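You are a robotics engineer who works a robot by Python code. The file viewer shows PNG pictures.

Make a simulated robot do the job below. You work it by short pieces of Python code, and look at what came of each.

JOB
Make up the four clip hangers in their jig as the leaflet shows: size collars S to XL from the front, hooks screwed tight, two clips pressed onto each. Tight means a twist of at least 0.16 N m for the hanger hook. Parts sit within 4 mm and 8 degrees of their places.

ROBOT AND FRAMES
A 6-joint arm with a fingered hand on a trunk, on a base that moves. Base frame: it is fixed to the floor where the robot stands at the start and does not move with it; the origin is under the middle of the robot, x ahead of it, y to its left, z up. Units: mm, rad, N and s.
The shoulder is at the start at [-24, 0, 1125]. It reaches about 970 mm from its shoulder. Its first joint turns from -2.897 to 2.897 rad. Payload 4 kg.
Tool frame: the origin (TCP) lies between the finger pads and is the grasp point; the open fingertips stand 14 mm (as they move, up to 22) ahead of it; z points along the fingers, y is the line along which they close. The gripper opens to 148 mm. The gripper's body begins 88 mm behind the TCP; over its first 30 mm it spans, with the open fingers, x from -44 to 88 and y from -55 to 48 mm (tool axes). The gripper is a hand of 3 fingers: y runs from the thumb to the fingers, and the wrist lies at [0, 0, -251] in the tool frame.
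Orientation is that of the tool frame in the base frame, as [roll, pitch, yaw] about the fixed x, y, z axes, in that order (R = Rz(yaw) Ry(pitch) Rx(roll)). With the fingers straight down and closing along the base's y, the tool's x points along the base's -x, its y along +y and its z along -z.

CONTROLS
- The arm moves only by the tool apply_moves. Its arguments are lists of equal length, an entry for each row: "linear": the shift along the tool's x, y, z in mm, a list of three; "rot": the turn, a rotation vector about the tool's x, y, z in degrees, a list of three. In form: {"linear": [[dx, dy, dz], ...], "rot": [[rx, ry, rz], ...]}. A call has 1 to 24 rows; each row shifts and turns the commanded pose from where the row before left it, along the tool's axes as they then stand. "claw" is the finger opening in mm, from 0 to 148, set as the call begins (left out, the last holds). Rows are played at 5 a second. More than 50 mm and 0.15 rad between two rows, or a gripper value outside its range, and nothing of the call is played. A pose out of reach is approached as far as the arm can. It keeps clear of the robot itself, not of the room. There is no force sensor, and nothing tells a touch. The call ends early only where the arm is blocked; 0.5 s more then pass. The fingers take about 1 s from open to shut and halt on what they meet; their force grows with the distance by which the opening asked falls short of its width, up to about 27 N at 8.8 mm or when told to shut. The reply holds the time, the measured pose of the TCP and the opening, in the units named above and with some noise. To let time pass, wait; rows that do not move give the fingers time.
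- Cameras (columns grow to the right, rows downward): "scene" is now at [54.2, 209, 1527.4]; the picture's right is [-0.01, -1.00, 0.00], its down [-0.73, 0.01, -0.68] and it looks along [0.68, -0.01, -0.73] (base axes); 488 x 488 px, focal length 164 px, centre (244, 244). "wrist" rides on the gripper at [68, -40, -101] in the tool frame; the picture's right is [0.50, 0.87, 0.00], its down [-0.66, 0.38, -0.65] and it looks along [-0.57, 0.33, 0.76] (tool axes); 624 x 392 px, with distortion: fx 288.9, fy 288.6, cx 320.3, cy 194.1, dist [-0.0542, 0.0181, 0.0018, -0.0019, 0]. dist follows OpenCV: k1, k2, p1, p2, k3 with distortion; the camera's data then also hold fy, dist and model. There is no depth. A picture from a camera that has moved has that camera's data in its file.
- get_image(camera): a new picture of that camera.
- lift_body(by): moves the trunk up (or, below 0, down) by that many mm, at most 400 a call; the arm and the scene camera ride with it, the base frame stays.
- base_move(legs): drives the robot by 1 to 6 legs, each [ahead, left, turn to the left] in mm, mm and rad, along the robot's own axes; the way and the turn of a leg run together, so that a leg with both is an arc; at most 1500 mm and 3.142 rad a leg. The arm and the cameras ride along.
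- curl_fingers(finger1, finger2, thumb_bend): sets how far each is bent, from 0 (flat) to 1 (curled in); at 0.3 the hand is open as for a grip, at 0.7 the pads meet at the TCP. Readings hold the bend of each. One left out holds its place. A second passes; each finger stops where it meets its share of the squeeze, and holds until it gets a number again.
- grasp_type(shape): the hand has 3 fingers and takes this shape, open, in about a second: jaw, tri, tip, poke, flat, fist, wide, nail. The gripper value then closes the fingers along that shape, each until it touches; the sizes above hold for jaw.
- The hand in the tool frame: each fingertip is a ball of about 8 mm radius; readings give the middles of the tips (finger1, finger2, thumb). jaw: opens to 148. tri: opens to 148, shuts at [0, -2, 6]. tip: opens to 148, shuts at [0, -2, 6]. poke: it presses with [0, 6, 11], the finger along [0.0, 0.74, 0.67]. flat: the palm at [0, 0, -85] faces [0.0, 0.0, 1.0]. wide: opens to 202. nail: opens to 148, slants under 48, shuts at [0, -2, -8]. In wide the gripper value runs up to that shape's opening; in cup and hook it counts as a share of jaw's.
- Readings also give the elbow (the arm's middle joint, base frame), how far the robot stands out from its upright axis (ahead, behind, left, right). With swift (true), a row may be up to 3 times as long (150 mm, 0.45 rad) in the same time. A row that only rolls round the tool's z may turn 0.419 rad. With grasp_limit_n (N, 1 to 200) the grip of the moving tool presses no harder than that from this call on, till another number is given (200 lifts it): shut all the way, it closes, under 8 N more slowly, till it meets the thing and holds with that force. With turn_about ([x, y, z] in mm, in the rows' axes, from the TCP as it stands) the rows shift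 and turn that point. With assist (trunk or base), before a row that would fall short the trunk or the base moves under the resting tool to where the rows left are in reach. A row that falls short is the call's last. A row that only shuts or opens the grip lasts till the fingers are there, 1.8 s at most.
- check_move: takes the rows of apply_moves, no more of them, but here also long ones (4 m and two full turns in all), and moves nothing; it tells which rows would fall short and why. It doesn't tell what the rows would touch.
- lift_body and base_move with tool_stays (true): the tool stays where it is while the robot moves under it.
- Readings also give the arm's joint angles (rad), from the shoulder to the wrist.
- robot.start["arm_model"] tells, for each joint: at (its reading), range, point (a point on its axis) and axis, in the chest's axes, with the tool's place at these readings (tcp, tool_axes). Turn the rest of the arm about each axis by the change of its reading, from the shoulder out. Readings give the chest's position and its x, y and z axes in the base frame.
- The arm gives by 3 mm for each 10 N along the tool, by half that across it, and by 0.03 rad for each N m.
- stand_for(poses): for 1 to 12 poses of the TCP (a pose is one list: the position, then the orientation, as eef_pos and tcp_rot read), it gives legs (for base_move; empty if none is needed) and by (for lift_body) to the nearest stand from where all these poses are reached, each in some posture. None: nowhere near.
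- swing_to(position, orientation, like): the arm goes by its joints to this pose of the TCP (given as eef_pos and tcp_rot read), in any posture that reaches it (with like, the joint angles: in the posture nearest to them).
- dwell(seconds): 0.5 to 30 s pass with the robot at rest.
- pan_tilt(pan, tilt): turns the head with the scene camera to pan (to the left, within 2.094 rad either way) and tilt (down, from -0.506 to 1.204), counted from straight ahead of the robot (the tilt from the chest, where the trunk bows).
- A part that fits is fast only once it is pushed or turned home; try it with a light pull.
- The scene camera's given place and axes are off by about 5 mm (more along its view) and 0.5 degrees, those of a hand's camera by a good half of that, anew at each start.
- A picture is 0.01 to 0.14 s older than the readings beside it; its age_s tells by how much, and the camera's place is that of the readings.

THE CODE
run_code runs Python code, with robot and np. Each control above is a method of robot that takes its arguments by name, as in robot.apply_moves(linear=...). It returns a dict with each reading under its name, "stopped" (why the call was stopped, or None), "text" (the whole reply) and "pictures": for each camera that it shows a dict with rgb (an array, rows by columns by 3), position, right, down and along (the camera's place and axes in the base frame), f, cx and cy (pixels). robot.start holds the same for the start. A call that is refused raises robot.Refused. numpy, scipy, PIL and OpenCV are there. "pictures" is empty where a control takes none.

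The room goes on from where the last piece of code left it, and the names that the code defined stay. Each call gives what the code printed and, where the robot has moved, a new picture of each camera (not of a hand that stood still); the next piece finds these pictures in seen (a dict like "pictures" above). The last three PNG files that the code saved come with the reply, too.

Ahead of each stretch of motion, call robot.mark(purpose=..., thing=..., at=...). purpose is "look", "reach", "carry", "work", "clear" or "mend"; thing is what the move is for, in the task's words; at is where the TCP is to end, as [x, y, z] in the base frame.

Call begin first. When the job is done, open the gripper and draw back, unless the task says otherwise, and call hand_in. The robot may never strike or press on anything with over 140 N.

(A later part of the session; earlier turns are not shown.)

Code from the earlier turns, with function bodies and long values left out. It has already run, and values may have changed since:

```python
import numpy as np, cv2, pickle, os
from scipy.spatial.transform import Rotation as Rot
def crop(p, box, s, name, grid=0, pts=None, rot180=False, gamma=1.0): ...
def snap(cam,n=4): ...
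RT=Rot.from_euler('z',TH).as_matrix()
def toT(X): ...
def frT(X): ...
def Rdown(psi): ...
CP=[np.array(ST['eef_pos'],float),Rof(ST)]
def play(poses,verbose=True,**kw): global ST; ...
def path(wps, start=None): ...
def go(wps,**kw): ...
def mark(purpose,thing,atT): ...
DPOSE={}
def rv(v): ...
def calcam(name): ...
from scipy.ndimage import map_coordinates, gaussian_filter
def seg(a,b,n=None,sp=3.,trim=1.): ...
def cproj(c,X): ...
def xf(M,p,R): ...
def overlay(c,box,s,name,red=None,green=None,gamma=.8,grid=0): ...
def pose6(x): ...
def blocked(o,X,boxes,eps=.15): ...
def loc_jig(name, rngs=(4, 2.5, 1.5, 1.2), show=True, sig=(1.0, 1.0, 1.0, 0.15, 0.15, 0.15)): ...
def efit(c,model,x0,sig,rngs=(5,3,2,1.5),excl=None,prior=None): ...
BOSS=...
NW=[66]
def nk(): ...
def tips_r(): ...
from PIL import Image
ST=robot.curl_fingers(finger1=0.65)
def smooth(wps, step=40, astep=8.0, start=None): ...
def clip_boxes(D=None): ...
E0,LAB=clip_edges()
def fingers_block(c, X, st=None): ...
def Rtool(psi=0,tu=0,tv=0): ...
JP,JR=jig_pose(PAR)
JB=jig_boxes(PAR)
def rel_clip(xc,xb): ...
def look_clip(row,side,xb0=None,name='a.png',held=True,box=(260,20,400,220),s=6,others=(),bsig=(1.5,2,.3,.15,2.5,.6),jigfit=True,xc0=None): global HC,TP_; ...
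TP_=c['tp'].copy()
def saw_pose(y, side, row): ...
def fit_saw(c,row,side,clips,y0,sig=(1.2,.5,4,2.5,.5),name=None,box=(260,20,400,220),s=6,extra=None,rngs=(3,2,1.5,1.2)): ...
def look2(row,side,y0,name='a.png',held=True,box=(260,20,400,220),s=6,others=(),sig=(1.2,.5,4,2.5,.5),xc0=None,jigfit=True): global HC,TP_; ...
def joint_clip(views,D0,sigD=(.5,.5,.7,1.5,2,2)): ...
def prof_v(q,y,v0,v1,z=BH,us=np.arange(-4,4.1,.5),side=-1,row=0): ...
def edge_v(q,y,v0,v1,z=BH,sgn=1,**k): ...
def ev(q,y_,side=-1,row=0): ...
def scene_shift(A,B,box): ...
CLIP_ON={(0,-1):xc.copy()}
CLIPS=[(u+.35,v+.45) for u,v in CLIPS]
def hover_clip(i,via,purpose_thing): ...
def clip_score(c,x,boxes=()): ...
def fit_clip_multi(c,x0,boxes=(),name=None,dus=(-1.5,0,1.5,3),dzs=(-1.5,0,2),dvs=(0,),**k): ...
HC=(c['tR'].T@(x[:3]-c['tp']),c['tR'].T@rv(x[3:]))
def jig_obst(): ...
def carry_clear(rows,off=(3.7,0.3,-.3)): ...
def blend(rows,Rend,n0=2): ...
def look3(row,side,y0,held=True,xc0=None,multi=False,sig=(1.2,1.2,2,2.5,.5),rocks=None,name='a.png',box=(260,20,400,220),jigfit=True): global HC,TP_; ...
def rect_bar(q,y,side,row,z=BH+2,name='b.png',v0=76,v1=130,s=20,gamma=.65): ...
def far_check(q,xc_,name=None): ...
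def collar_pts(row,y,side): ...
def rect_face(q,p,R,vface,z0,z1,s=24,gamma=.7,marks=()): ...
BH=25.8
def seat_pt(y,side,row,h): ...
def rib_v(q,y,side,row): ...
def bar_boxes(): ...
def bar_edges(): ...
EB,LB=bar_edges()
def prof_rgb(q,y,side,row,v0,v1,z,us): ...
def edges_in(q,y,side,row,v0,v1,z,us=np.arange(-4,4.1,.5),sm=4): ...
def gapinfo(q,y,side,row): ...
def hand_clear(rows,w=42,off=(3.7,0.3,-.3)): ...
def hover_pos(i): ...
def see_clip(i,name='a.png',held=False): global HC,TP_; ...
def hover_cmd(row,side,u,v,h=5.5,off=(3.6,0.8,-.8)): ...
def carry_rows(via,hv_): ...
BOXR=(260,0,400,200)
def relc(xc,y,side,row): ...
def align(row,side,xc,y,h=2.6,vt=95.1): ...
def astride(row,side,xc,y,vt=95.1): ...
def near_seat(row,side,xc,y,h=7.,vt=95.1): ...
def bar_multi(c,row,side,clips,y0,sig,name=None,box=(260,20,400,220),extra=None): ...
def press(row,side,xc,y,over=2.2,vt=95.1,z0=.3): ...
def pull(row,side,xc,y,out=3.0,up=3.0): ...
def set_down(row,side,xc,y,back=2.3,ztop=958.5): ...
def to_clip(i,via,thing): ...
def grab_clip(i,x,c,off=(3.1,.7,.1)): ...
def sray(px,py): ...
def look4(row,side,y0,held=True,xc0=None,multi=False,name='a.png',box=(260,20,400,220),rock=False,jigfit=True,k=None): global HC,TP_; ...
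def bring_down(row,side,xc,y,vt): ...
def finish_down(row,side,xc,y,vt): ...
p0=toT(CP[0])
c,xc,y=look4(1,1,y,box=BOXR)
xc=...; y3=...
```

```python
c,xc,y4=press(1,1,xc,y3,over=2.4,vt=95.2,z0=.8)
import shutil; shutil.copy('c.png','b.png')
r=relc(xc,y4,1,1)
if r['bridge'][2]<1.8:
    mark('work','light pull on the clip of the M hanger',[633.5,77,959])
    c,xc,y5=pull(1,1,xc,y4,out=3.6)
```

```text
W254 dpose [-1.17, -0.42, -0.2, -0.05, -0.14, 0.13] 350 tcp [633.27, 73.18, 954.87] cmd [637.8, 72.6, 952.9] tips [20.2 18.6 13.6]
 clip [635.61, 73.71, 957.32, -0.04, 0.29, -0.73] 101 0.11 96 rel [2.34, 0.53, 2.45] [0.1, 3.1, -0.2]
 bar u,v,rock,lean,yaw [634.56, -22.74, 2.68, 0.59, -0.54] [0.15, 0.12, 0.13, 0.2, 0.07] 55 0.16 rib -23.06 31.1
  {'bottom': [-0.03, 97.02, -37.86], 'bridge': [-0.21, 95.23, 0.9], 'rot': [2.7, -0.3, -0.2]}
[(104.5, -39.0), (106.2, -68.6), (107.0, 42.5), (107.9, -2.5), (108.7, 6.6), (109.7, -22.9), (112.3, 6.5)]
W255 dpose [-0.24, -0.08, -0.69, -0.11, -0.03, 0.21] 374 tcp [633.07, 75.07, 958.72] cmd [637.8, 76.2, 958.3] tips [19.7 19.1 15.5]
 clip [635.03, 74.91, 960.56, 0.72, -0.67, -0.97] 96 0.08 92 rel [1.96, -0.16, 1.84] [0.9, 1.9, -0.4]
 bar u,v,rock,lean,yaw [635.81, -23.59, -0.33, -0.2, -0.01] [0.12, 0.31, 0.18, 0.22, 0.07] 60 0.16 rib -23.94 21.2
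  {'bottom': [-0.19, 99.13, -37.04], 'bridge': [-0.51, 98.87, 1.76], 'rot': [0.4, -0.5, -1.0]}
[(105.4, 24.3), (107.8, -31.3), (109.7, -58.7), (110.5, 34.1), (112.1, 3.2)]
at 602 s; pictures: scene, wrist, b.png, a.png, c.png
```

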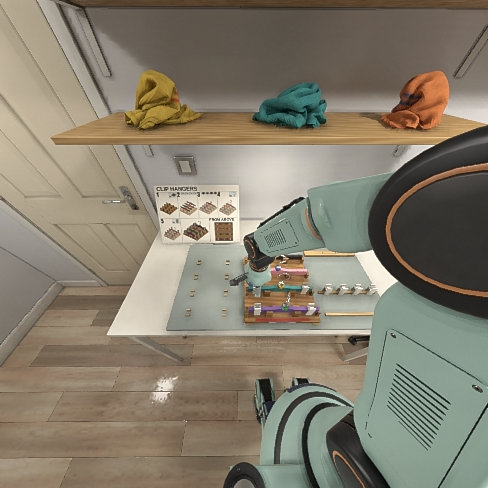

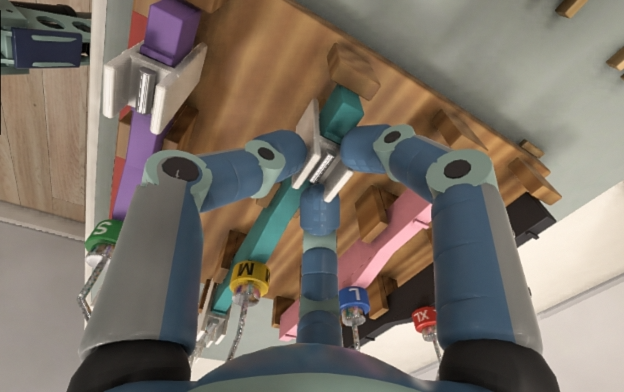

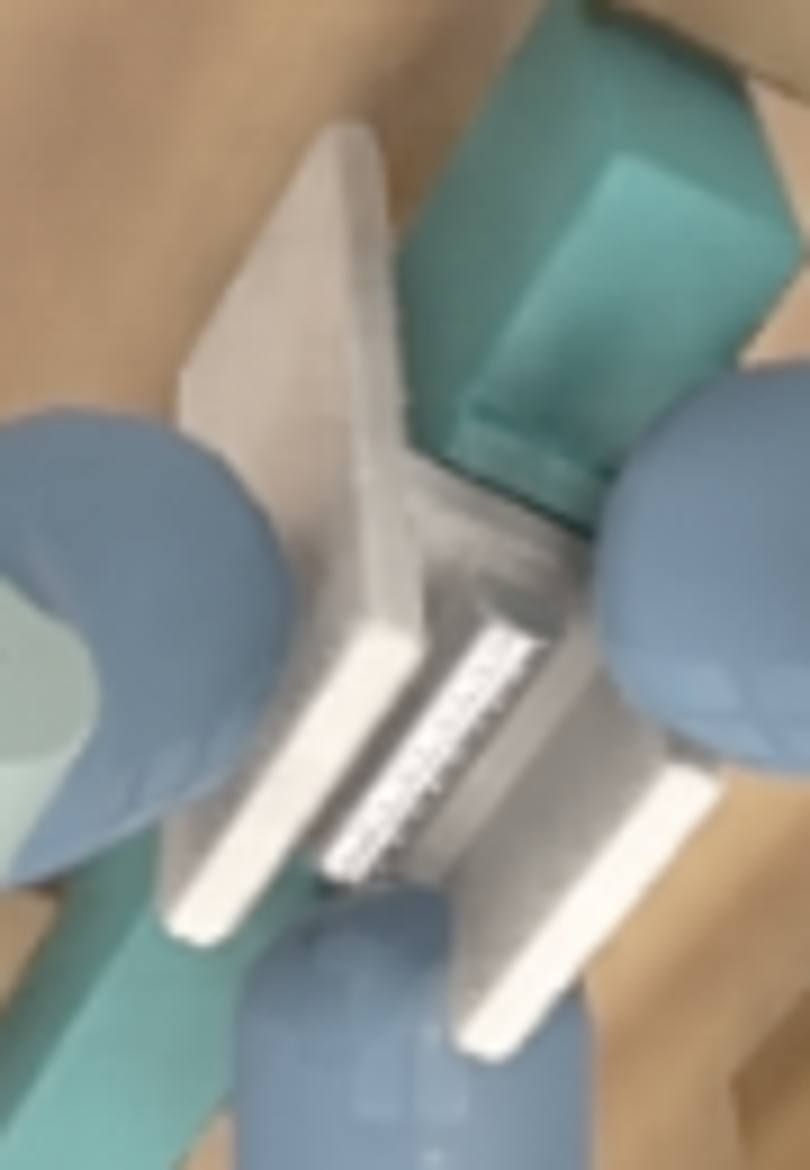

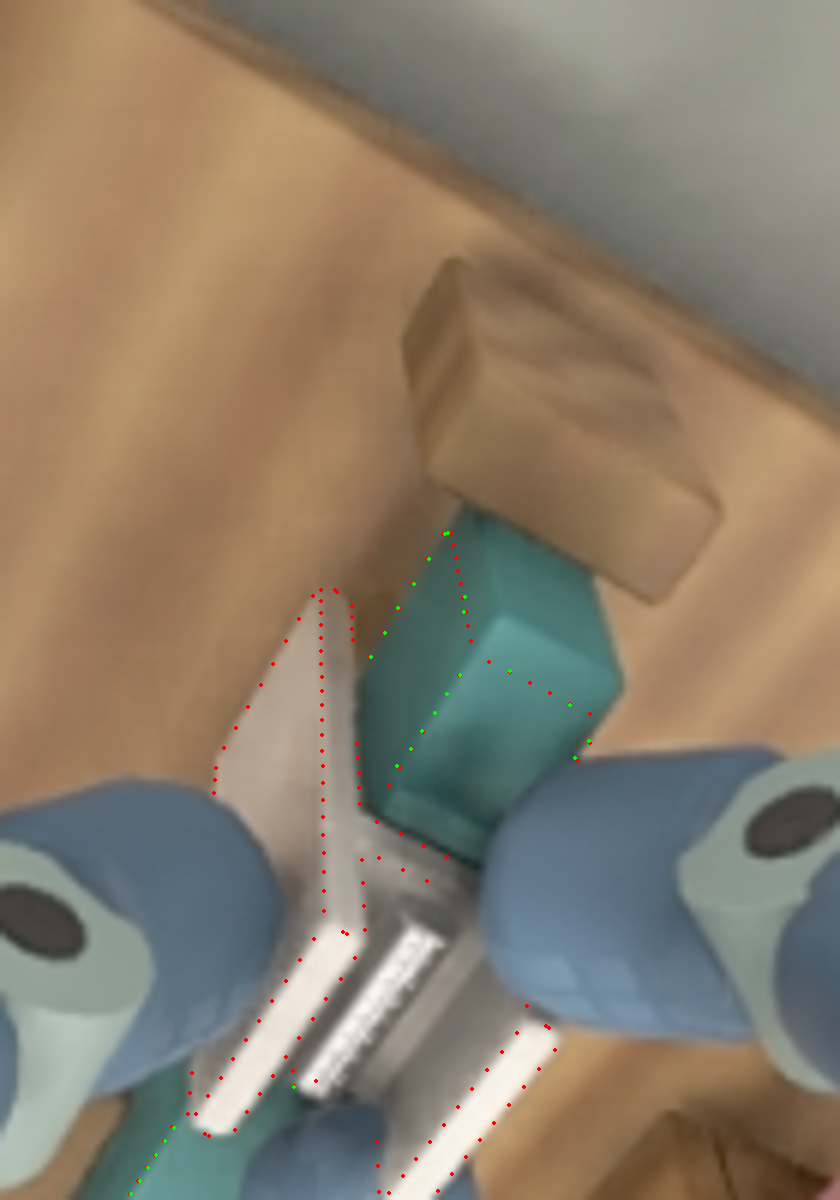

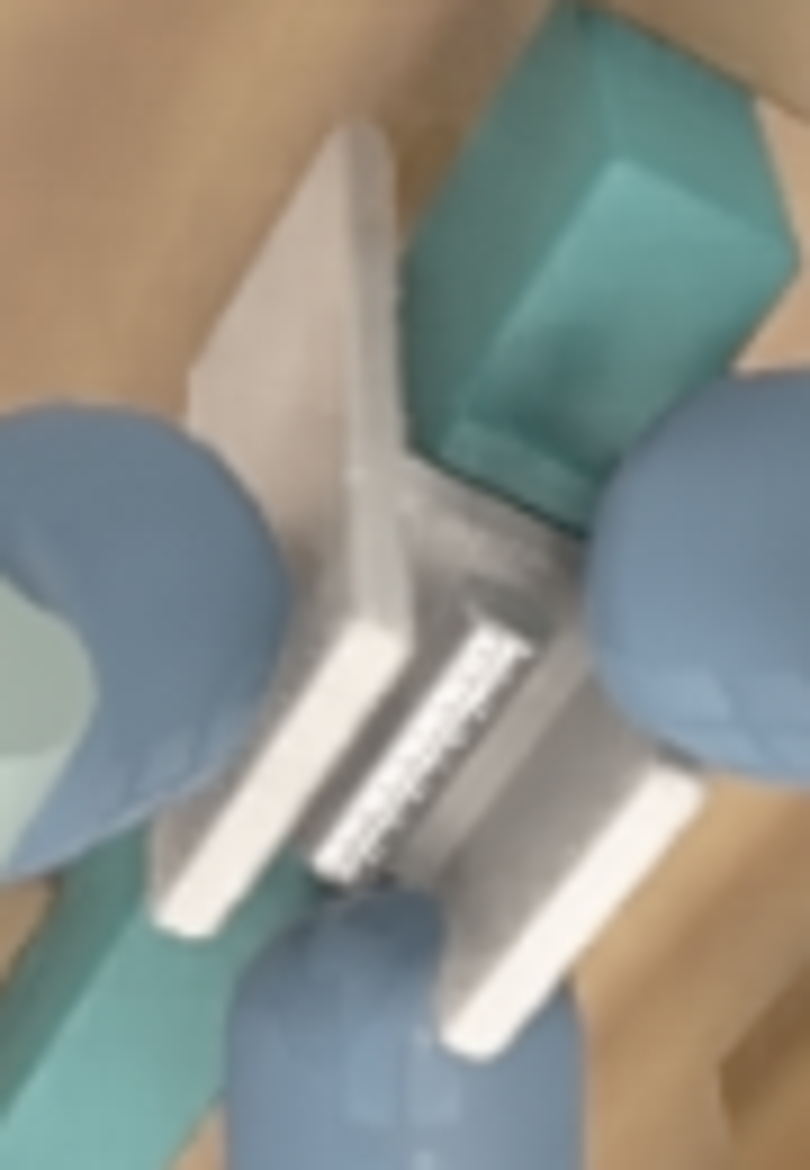

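```python
def hanger_fit(q,row,side,y0,xcs,name=None):
    # free pose of the whole hanger from bar edges, crease, collar and the far clip
    cc=calcam(q); far=CLIP_ON.get((row,-side))
    parts=[EB[(LB!='ribb')]]
    if far is not None: parts.append(xf(E0,np.array([0,-side*95.1,BH+17.3]),np.eye(3)))
    parts.append(np.vstack([seg([-4,s*46.2,BH],[4,s*46.2,BH],n=5) for s in (-1,1)]))
    M0=np.vstack(parts); best=None
    Bx=bar_boxes()+[(a+[0,-side*95.1,BH+17.3],b+[0,-side*95.1,BH+17.3],k) for a,b,k in clip_boxes()]+[(np.array([-12,-12,33.]),np.array([12,12,57.]),'c'),(np.array([-6,-40,20.]),np.array([6,40,31.]),'h')]
    for s in y0:
        x=np.array(s,float)
        for it in range(2):
            p,R=pose6(x); X=xf(M0,p,R)[:,:3]; o=cc['position']
            m=~blocked(R.T@(o-p),M0[:,:3],Bx)&~fingers_block(cc,X)&~blocked(JR.T@(o-JP),(X-JP)@JR,JB,eps=-.5)&((X-o)@cc['along']>.6*np.linalg.norm(X-o,axis=1))
            for xc_ in xcs:
                pc,Rc=pose6(xc_); m&=~blocked(Rc.T@(o-pc),(X-pc)@Rc,clip_boxes(),eps=-.7)
            x,i=efit(cc,lambda x:xf(M0[m],*pose6(x)),x,(1,1.5,2,2,.6,.5),rngs=(2.5,2,1.5,1.2) if it==0 else (1.2,))
        e=np.linalg.norm(i['q'][:,None]-i['uv'][None],axis=2).min(1); sc=(e<.55).sum()
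        if best is None or sc>best[0]: best=(sc,x,i)
    sc,x,i=best; p,R=pose6(x)
    print(q,'hanger',np.round(x,2).tolist(),i['sd'],'score',sc,'lift at near seat %.1f far seat %.1f'%tuple((p+R@[0,s*95,0])[2]-914.9 for s in (side,-side)),rel_clip(xcs[0],x) if len(xcs) else '')
    if name: overlay(cc,(190,40,400,350),4,name,i['uv'],i['q'],gamma=.7)
    return x
def starts(row,side,vs=(-21.5,-20.5,-19.5),nears=(-2,0,2),fars=(0,3,6,9)):
    return [[BOSS[row][0],v,914.9+(n+f)/2,side*np.degrees((n-f)/190),0.2,-.2] for v in vs for n in nears for f in fars]
XC={'W253':[635.47,74.79,964.44,-0.02,0.37,-0.44],'W254':[635.61,73.71,957.32,-0.04,0.29,-0.73],'W255':[635.03,74.91,960.56,0.72,-0.67,-0.97]}
for q in XC: xh=hanger_fit(q,1,1,starts(1,1,vs=(-21.5,-20.3)),[XC[q]],name='a.png' if q=='W255' else 'b.png')
```

```text
W253 hanger [635.53, -23.28, 913.09, -1.25, 1.05, -0.46] [0.14, 0.3, 0.33, 0.16, 0.23, 0.06] score 91 lift at near seat -3.9 far seat 0.3 {'bottom': [-1.15, 98.12, -28.33], 'bridge': [-1.6, 97.29, 10.46], 'rot': [1.2, -0.7, 0.0]}
W254 hanger [635.12, -22.52, 915.04, -1.74, 0.86, -0.41] [0.14, 0.31, 0.32, 0.16, 0.22, 0.07] score 80 lift at near seat -2.7 far seat 3.0 {'bottom': [-0.3, 96.56, -36.6], 'bridge': [-0.69, 95.41, 2.18], 'rot': [1.7, -0.6, -0.3]}
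W255 hanger [635.25, -21.58, 916.4, -1.35, 0.09, -0.61] [0.15, 0.35, 0.38, 0.2, 0.23, 0.08] score 86 lift at near seat -0.7 far seat 3.7 {'bottom': [-0.58, 97.44, -35.35], 'bridge': [-1.09, 96.04, 3.42], 'rot': [2.1, -0.7, -0.4]}
at 602 s; pictures: b.png, a.png
```

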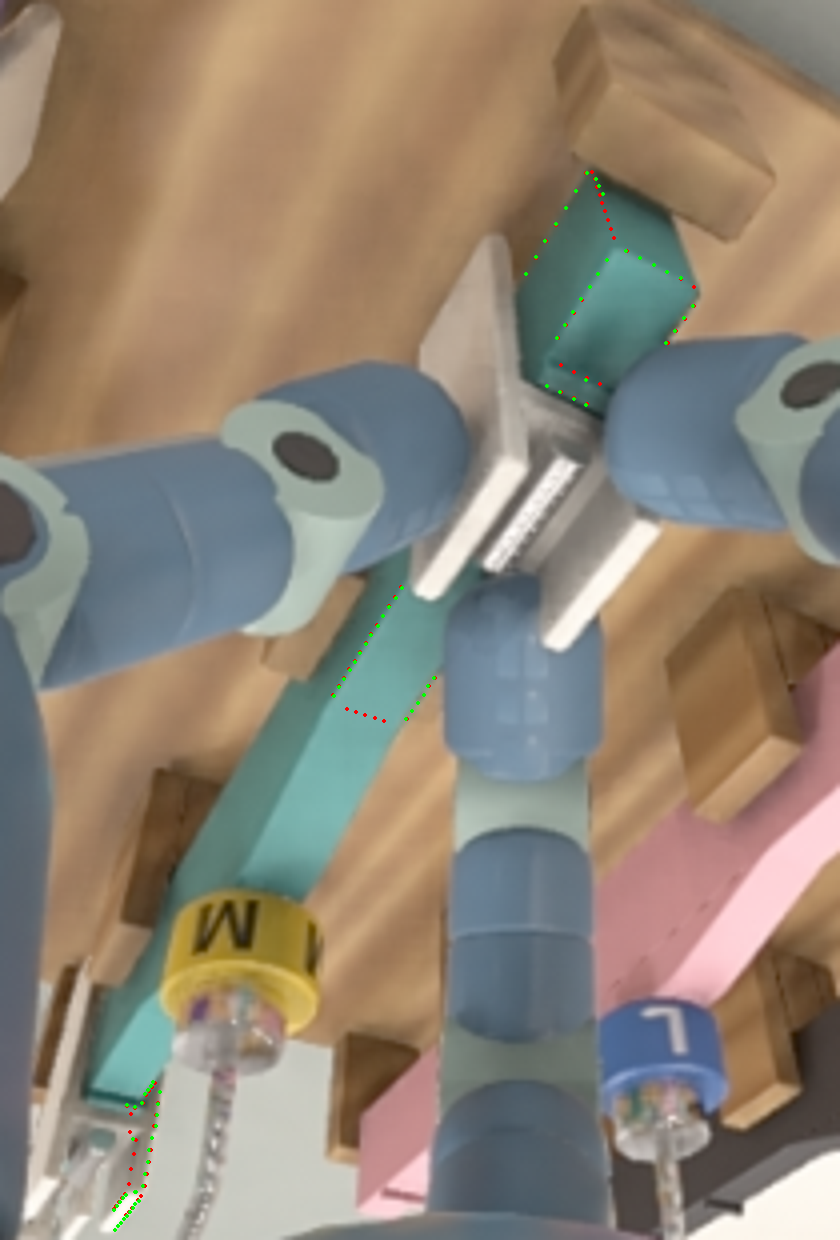

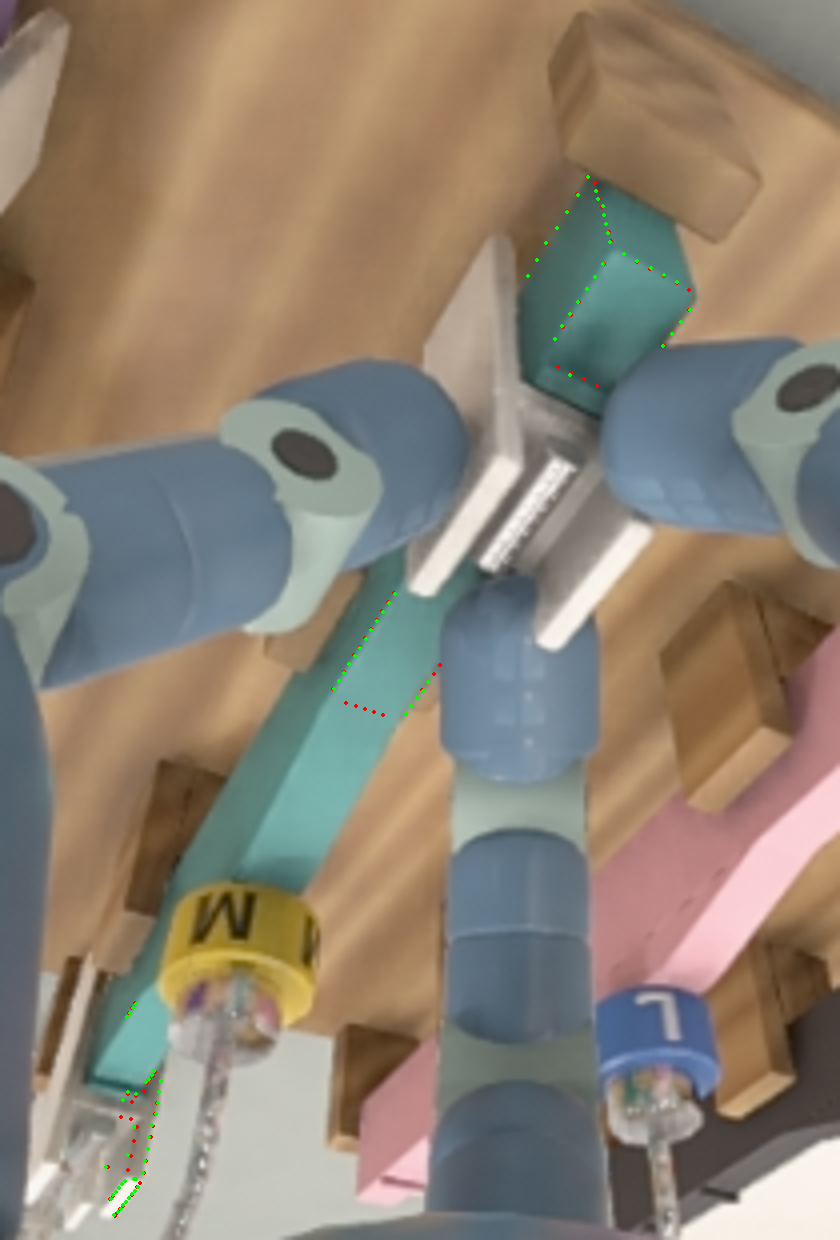

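```python
mark('clear','second clip of the M hanger',[633.5,74,982])
c,xc,y6=set_down(1,1,xc,y5,back=2.2,ztop=958.3)
print(far_check('W%d'%NW[0],np.r_[CLIP_ON[(1,-1)][0],y6[1]-95.2,958.3,0,.2,-.5]))
S=snap('scene',8); crop(S,(235,240,345,330),11,'b.png',gamma=.9)
```

```text
W256 dpose [-1.52, -0.68, -0.69, -0.09, -0.04, 0.14] 363 tcp [634.16, 74.44, 956.19] cmd [637.8, 74.0, 955.4] tips [29.  29.4 28.2]
 clip [636.54, 74.57, 958.07, 0.65, 0.32, -2.23] 123 0.14 113 rel [2.38, 0.13, 1.88] [0.9, 1.9, -0.4]
 bar u,v,rock,lean,yaw [634.85, -19.77, -0.0, 0.61, -0.76] [0.09, 0.04, 0.02, 0.2, 0.03] 102 0.24 rib -19.7 36.3
  {'bottom': [0.27, 94.99, -38.62], 'bridge': [0.07, 94.55, 0.18], 'rot': [0.7, -0.3, -1.5]}
([633.68, -114.97, 958.48, -0.0, -0.9, -0.51], 59)
at 604 s; pictures: scene, wrist, a.png, b.png
```

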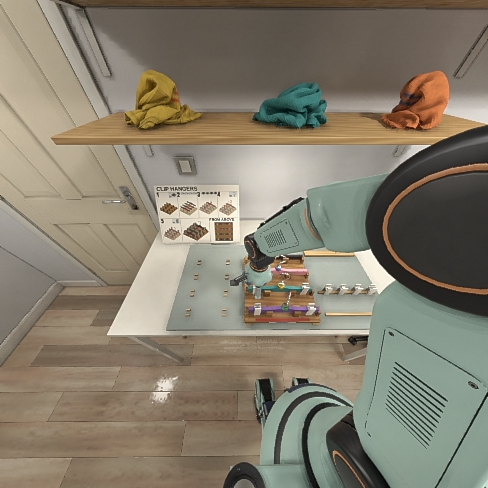

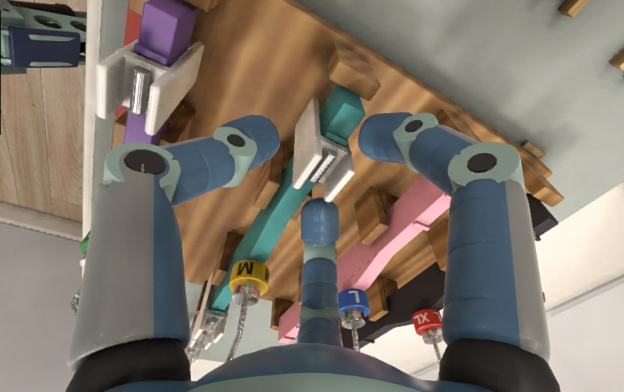

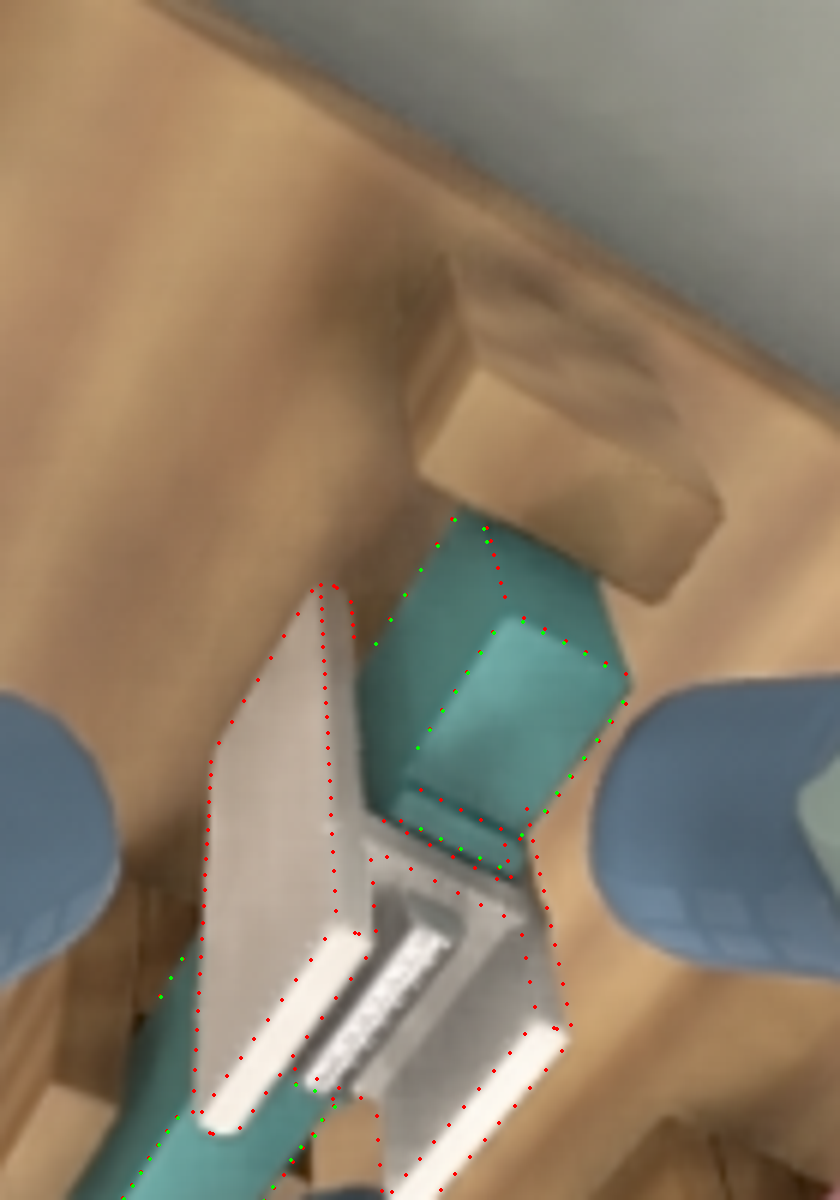

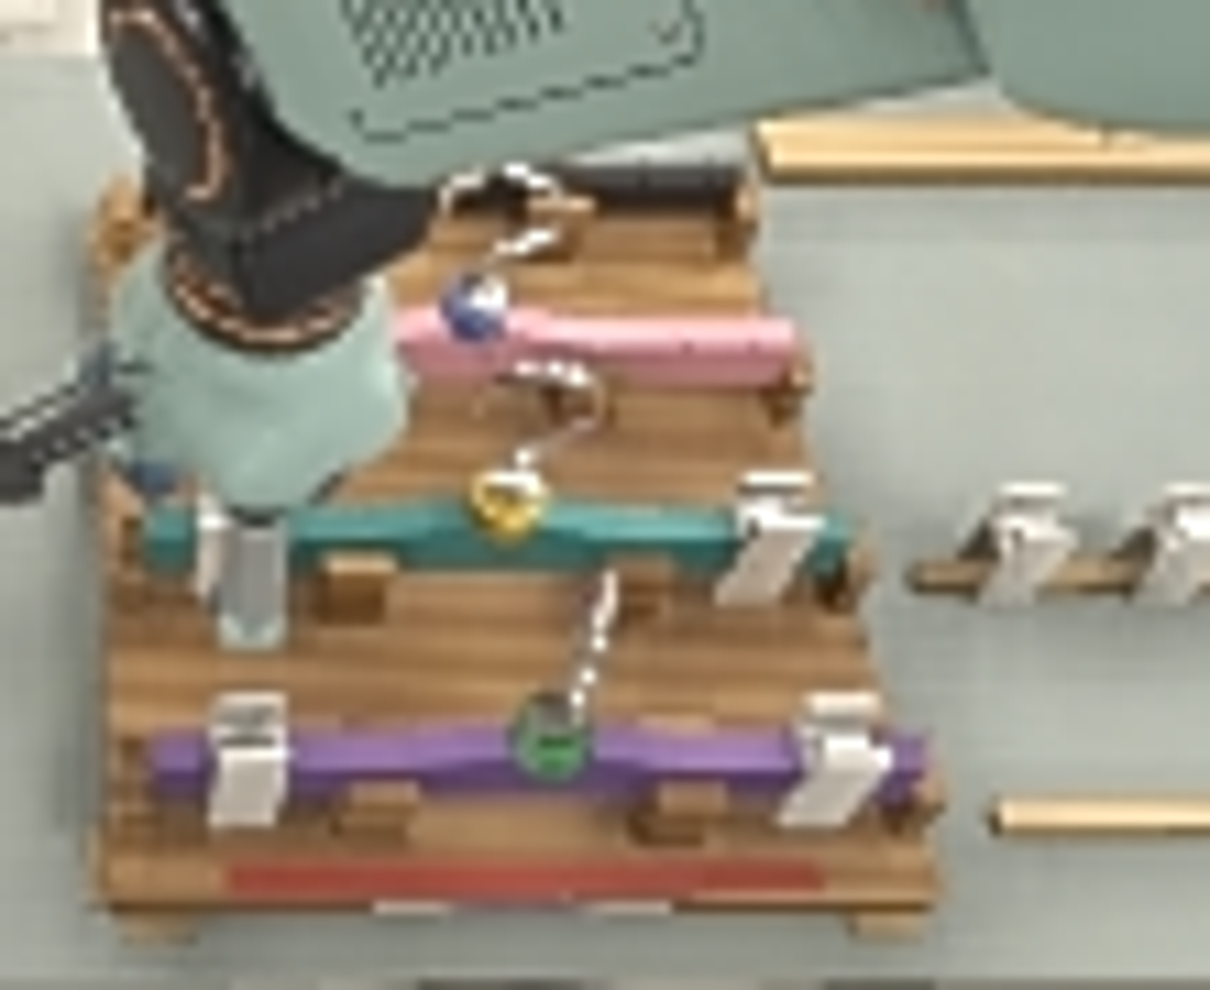

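```python
REL=np.array([-3.3,.1,.5])
def to_clip(i,via,thing):
    p0=toT(CP[0]); ph=hover_pos(i)
    rows=path([(p0+[0,0,26],0,26)])
    rows+=smooth([(np.array(w,float),0) for w in via]+[(ph+[0,2,12],0)],step=45,start=rows[-1])+[(frT(ph),Rdown(0))]
    m=hand_clear(rows); print(m.T.astype(int).tolist())
    assert m[:,0].min()>=13 and m[1:,1].min()>=9
    mark('reach',thing,[CLIPS[i][0]+3.3,CLIPS[i][1],928])
    play(rows,verbose=False); return see_clip(i,name=None)
x,c=to_clip(4,[[639,68,1035],[641,28,1074],[644,-50,1076],[648,-140,1035],[650,-205,985]],'first clip for the L hanger')
assert np.abs(x[:2]-c['tp'][:2]).max()<7
x,c=grab_clip(4,x,c,off=(3.3,.5,0))
```

```text
[[23, 23, 27, 22, 24, 24, 33, 53, 80, 92, 94], [4, 20, 60, 82, 89, 86, 75, 53, 45, 20, 12]]
W257 clip [644.83, -221.17, 928.44, 0.36, 0.15, -0.33] 160 0.14 tcp [645.29, -218.87, 951.37] cmd [650.6, -220.9, 949.0] rel [-0.46, -2.31, -22.93] tips [29.  29.4 29.5]
W258 clip [644.97, -220.67, 927.83, 0.32, 0.18, -0.53] 154 0.16 tcp [646.89, -218.82, 928.83] cmd [651.1, -220.6, 927.9] rel [-1.91, -1.85, -1.01] tips [27.5 26.1 27.1]
nudged [ 1.4 -1.9 -1.5]
W259 clip [649.81, -221.35, 929.5, 0.58, 3.76, -1.49] 138 0.21 tcp [650.01, -221.39, 927.63] cmd [652.5, -222.6, 926.4] rel [-0.2, 0.04, 1.87] tips [19.3 18.2 17.1]
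at 609 s; pictures: scene, wrist, a.png
```

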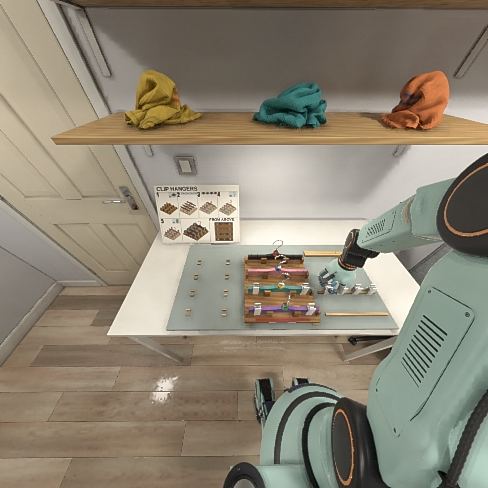

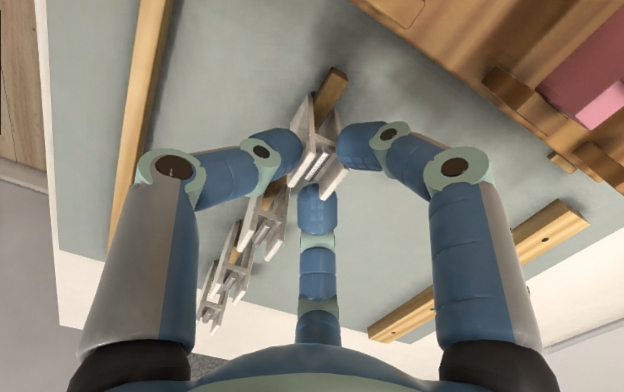

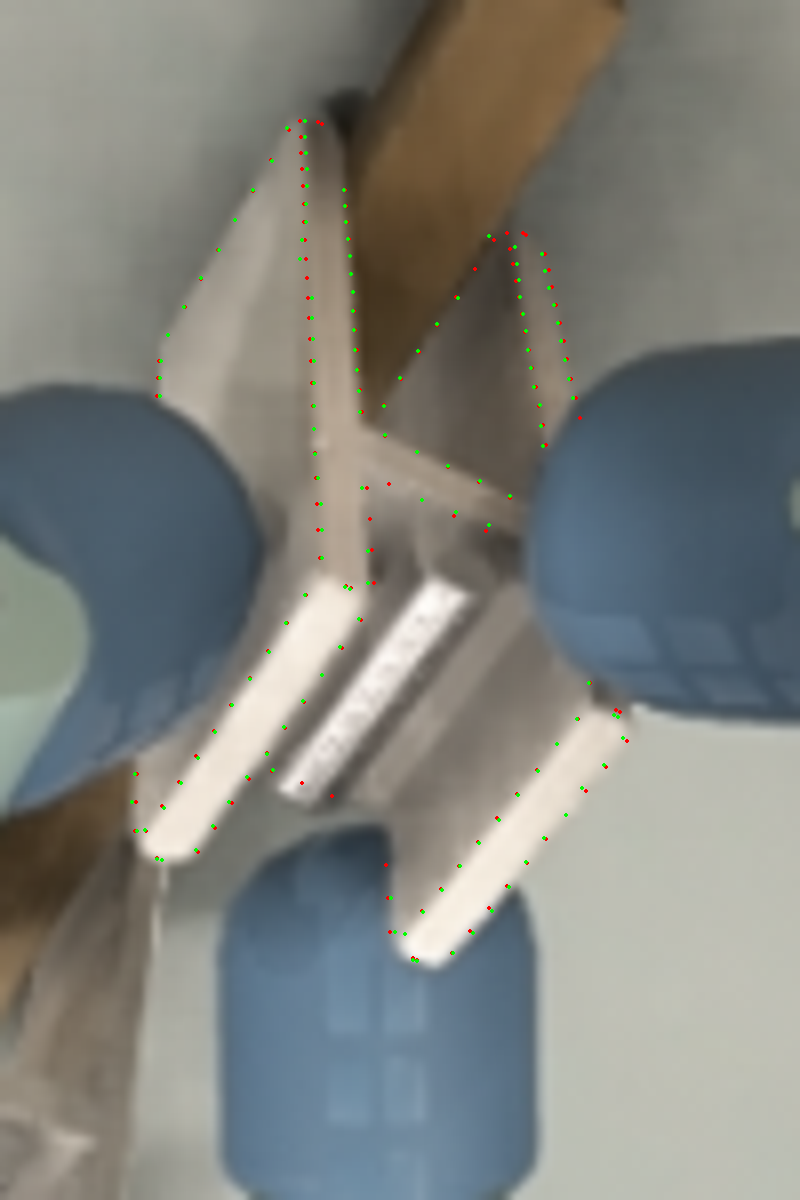

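```python
hv_=hover_cmd(2,-1,714.2,-21.0,off=(2.6,.6,-1.8)); p0=toT(CP[0]); ph=toT(hv_[0])
rows,m=carry_rows([p0+[6,6,52],[692,-175,1010],ph+[-3,-16,13]],hv_)
assert m[:-1,1].min()>=9 and m[:,2].min()>=12
mark('carry','clip to the right seat of the L hanger',[714.5,-116,956])
play(rows,verbose=False)
c,xc,y=look4(2,-1,[714.7,-21.0,0,0,-.25],multi=True,box=BOXR)
```

```text
clearances (clip-hooks, clip-boxes, hand-hooks, hand-boxes)
[[99, 99, 99, 99, 94, 63, 63], [36, 37, 45, 28, 16, 12, 3], [92, 94, 95, 83, 59, 32, 29], [13, 23, 49, 55, 54, 52, 43]]
W260 dpose [-1.03, 0.66, 0.74, -0.06, 0.12, 0.1] 166 tcp [712.83, -115.16, 998.59] cmd [717.1, -115.5, 998.6] tips [19.3 18.2 16.1]
 clip [713.03, -115.11, 1000.71, 0.19, -1.01, -0.58] 124 0.11 117 rel [0.2, 0.06, 2.12] [0.7, 2.6, -1.5]
 bar u,v,rock,lean,yaw [715.17, -20.93, 0.0, 0.63, -0.59] [0.2, 0.04, 0.02, 0.19, 0.12] 75 0.16 rib -20.9 40.5
  {'bottom': [-0.51, -94.0, 4.01], 'bridge': [-1.62, -94.13, 42.8], 'rot': [0.2, -1.6, 0.0]}
at 611 s; pictures: scene, wrist, a.png
```

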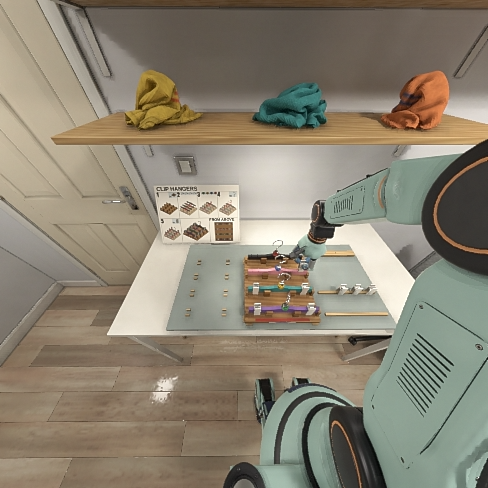

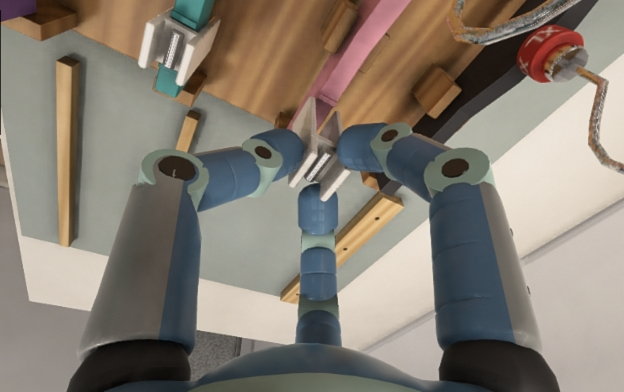

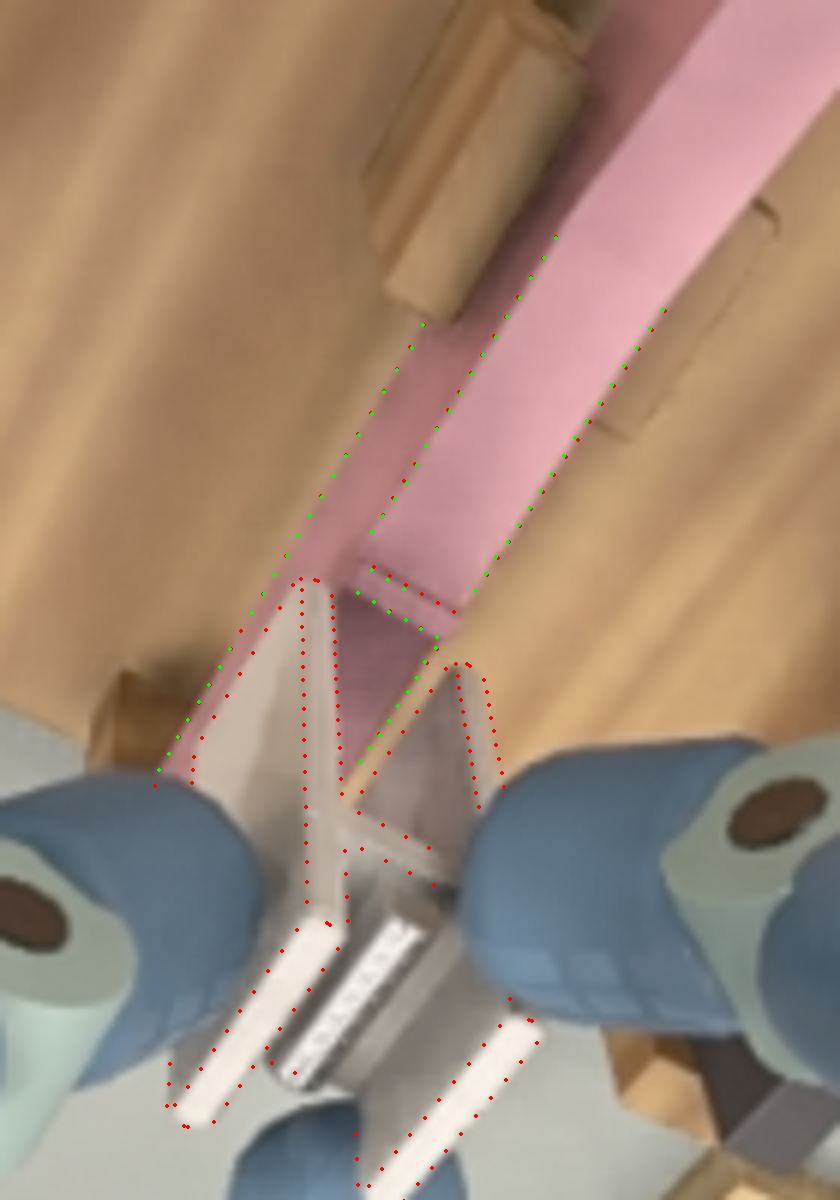

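```python
ok,c,xc,y3=bring_down(2,-1,xc,y,95.1)
```

```text
W261 dpose [-1.03, 0.3, -0.01, -0.0, 0.04, 0.0] 153 tcp [714.14, -116.13, 997.54] cmd [718.6, -116.7, 997.3] tips [19.3 18.2 16.1]
 clip [714.43, -116.07, 999.6, 0.17, -0.04, -0.66] 129 0.12 113 rel [0.28, 0.06, 2.06] [0.6, 2.6, -1.6]
 bar u,v,rock,lean,yaw [715.25, -20.93, 0.0, 0.61, -0.64] [0.2, 0.04, 0.02, 0.19, 0.12] 74 0.17 rib -20.93 46.2
  {'bottom': [-0.02, -94.98, 2.9], 'bridge': [-0.46, -95.1, 41.69], 'rot': [0.2, -0.6, -0.0]}
W262 dpose [-0.83, 0.91, -0.44, 0.03, 0.08, 0.05] 162 tcp [715.06, -116.4, 990.12] cmd [718.7, -116.8, 988.9] tips [18.9 17.7 16.1]
 clip [715.93, -116.12, 992.28, 0.06, 0.86, -0.03] 124 0.13 108 rel [0.86, 0.28, 2.16] [0.5, 3.5, -1.0]
 bar u,v,rock,lean,yaw [715.07, -20.95, 0.0, 0.86, -0.22] [0.24, 0.04, 0.02, 0.21, 0.17] 58 0.23 rib -20.93 51.4
  {'bottom': [0.05, -95.11, -4.41], 'bridge': [0.05, -95.14, 34.39], 'rot': [0.1, -0.0, 0.2]}
v change -0.02
W263 dpose [-0.38, 0.92, -0.49, -0.11, -0.01, 0.07] 191 tcp [714.67, -116.29, 962.66] cmd [718.5, -116.7, 961.6] tips [18.9 17.7 16.1]
 clip [715.49, -115.95, 964.88, 0.31, 0.85, 0.33] 108 0.15 99 rel [0.83, 0.34, 2.22] [0.9, 3.5, -0.7]
 bar u,v,rock,lean,yaw [714.81, -20.96, 0.0, 0.69, -0.08] [0.19, 0.04, 0.02, 0.2, 0.13] 42 0.11 rib -20.95 36.9
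  {'bottom': [0.05, -94.69, -31.81], 'bridge': [0.17, -94.9, 6.99], 'rot': [0.3, 0.2, 0.4]}
v change -0.01
at 614 s; pictures: scene, wrist, a.png
```

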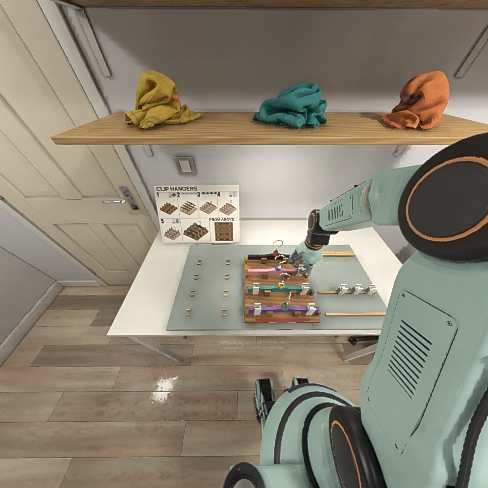

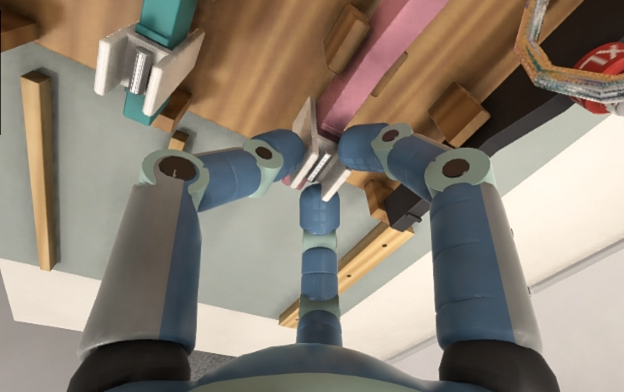

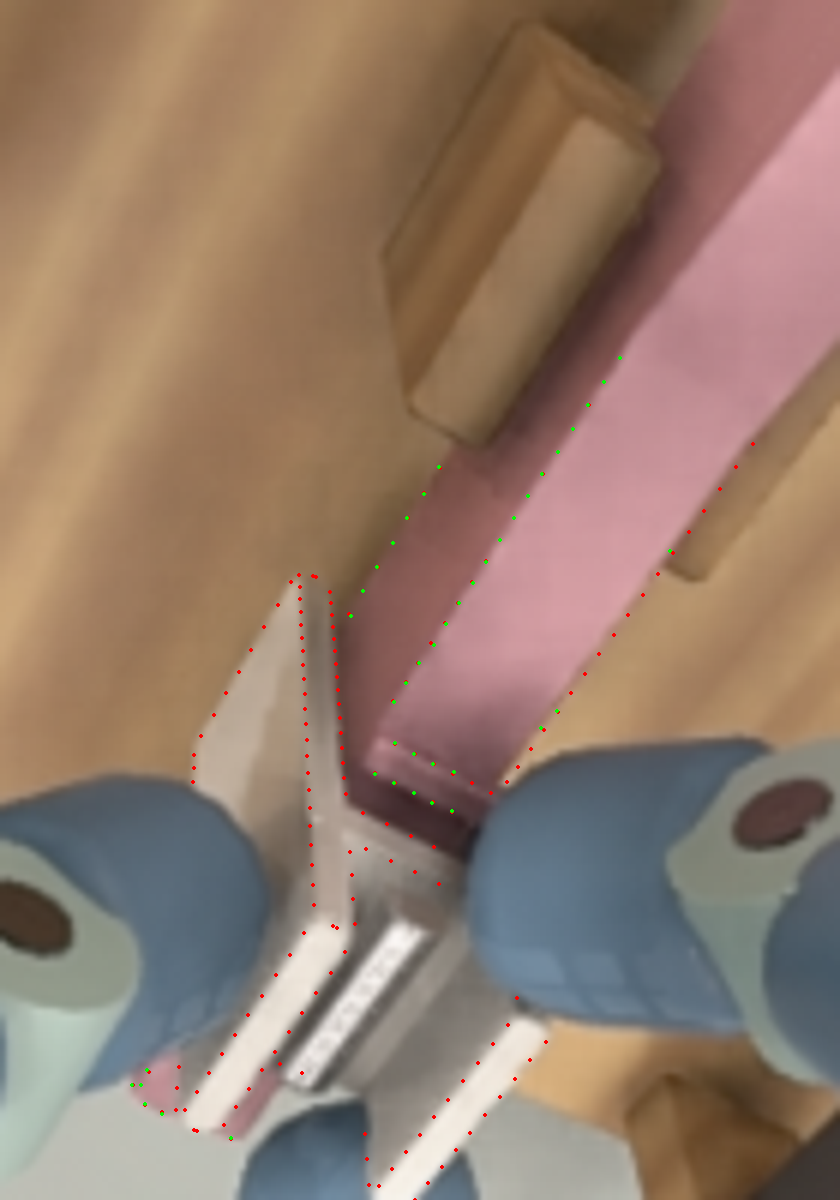

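```python
def gap_in_clip(c,xc):
    # rib edges along the bar, in the clip's own frame, at the height of a seated rib's top
    p,R=pose6(xc); vs=np.arange(8,33,.1); us=np.arange(-4,1.1,.5); G=np.asarray(c['rgb'],float).mean(2)
    uv=cproj(c,np.array([[u,v,-15.2] for v in vs for u in us])@R.T+p); g=map_coordinates(G,[uv[:,1],uv[:,0]],order=3).reshape(len(vs),-1).mean(1); d=np.gradient(gaussian_filter(g,2))*10
    return [(round(float(vs[j]),1),round(float(d[j]))) for j in range(5,len(d)-5) if abs(d[j])>=abs(d[j-1]) and abs(d[j])>abs(d[j+1]) and abs(d[j])>12]
def press(row,side,xc,y,over=2.3,vt=95.1,z0=.2):
    r=relc(xc,y,side,row)['bridge']; p0=toT(CP[0])
    go([(p0+[.4*np.clip(-.2-r[0],-1,1),side*vt-r[1],-(r[2]-z0+over)],None,15,1)],verbose=False)
    y_=np.array(y,float); y_[2]=2.3
    c,xc,y2=look4(row,side,y_,box=BOXR,rock=True,multi=True); print('gap',gap_in_clip(c,xc)); crop(c,(275,85,365,215),7,'tmp.jpg',gamma=.6); GAPIM[0]=np.array(Image.open('tmp.jpg')); return c,xc,y2
def pull(row,side,xc,y,out=2.6,up=3.0):
    p0=toT(CP[0]); lev=np.clip(958.1-xc[2],0,2.5)+.9
    go([(p0+[0,0,lev+1],None,15,1),(p0+[0,side*out,lev+up],None,15,1)],verbose=False)
    y_=np.array([BOSS[row][0]+.4,xc[1]+side*(1.-95.),-.6,.3,-.3])
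    c,xc,y2=look4(row,side,y_,box=BOXR,rock=True,multi=True); print('gap',gap_in_clip(c,xc)); crop(c,(275,85,365,215),7,'tmp.jpg',gamma=.6)
    Image.fromarray(np.hstack([GAPIM[0],np.array(Image.open('tmp.jpg'))])).save('c.png'); return c,xc,y2
GAPIM=[None]
c,xc,y4=press(2,-1,xc,y3)
if relc(xc,y4,-1,2)['bridge'][2]<1.8:
    mark('work','light pull on the clip of the L hanger',[714.7,-118,958.5])
    c,xc,y5=pull(2,-1,xc,y4)
```

```text
W264 dpose [-0.3, 0.78, -0.2, -0.02, -0.14, 0.21] 169 tcp [714.06, -116.82, 954.53] cmd [718.3, -116.9, 952.5] tips [19.4 19.7 14.8]
 clip [715.49, -117.26, 956.83, 1.77, 1.24, -0.96] 102 0.12 100 rel [1.43, -0.44, 2.3] [2.3, 4.1, -2.1]
 bar u,v,rock,lean,yaw [714.76, -20.25, 3.67, 0.73, -0.06] [0.18, 0.08, 0.18, 0.18, 0.13] 46 0.09 rib -20.46 26.0
  {'bottom': [-0.21, -96.11, -37.7], 'bridge': [0.12, -94.83, 1.07], 'rot': [-1.9, 0.5, -1.0]}
gap [(9.8, -45), (12.1, 34), (13.8, 12), (14.8, -41), (15.8, 15), (17.5, 14)]
W265 dpose [-0.22, 1.37, -0.08, -0.12, 0.02, 0.21] 170 tcp [713.81, -117.57, 958.47] cmd [718.3, -119.5, 957.6] tips [19.4 19.3 14.8]
 clip [715.16, -117.55, 960.61, 1.4, 1.51, -0.55] 106 0.12 102 rel [1.34, 0.02, 2.14] [2.0, 4.2, -1.6]
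 bar u,v,rock,lean,yaw [714.77, -21.1, 0.12, 1.18, -0.27] [0.18, 0.07, 0.18, 0.19, 0.12] 49 0.08 rib -21.26 16.1
  {'bottom': [-0.43, -95.09, -36.0], 'bridge': [-0.21, -95.96, 2.79], 'rot': [1.3, 0.3, -0.3]}
gap [(10.0, -25), (11.7, -69), (14.4, 57), (16.3, 15), (17.2, -33), (18.1, 12), (19.9, 15)]
at 615 s; pictures: scene, wrist, a.png, c.png
```

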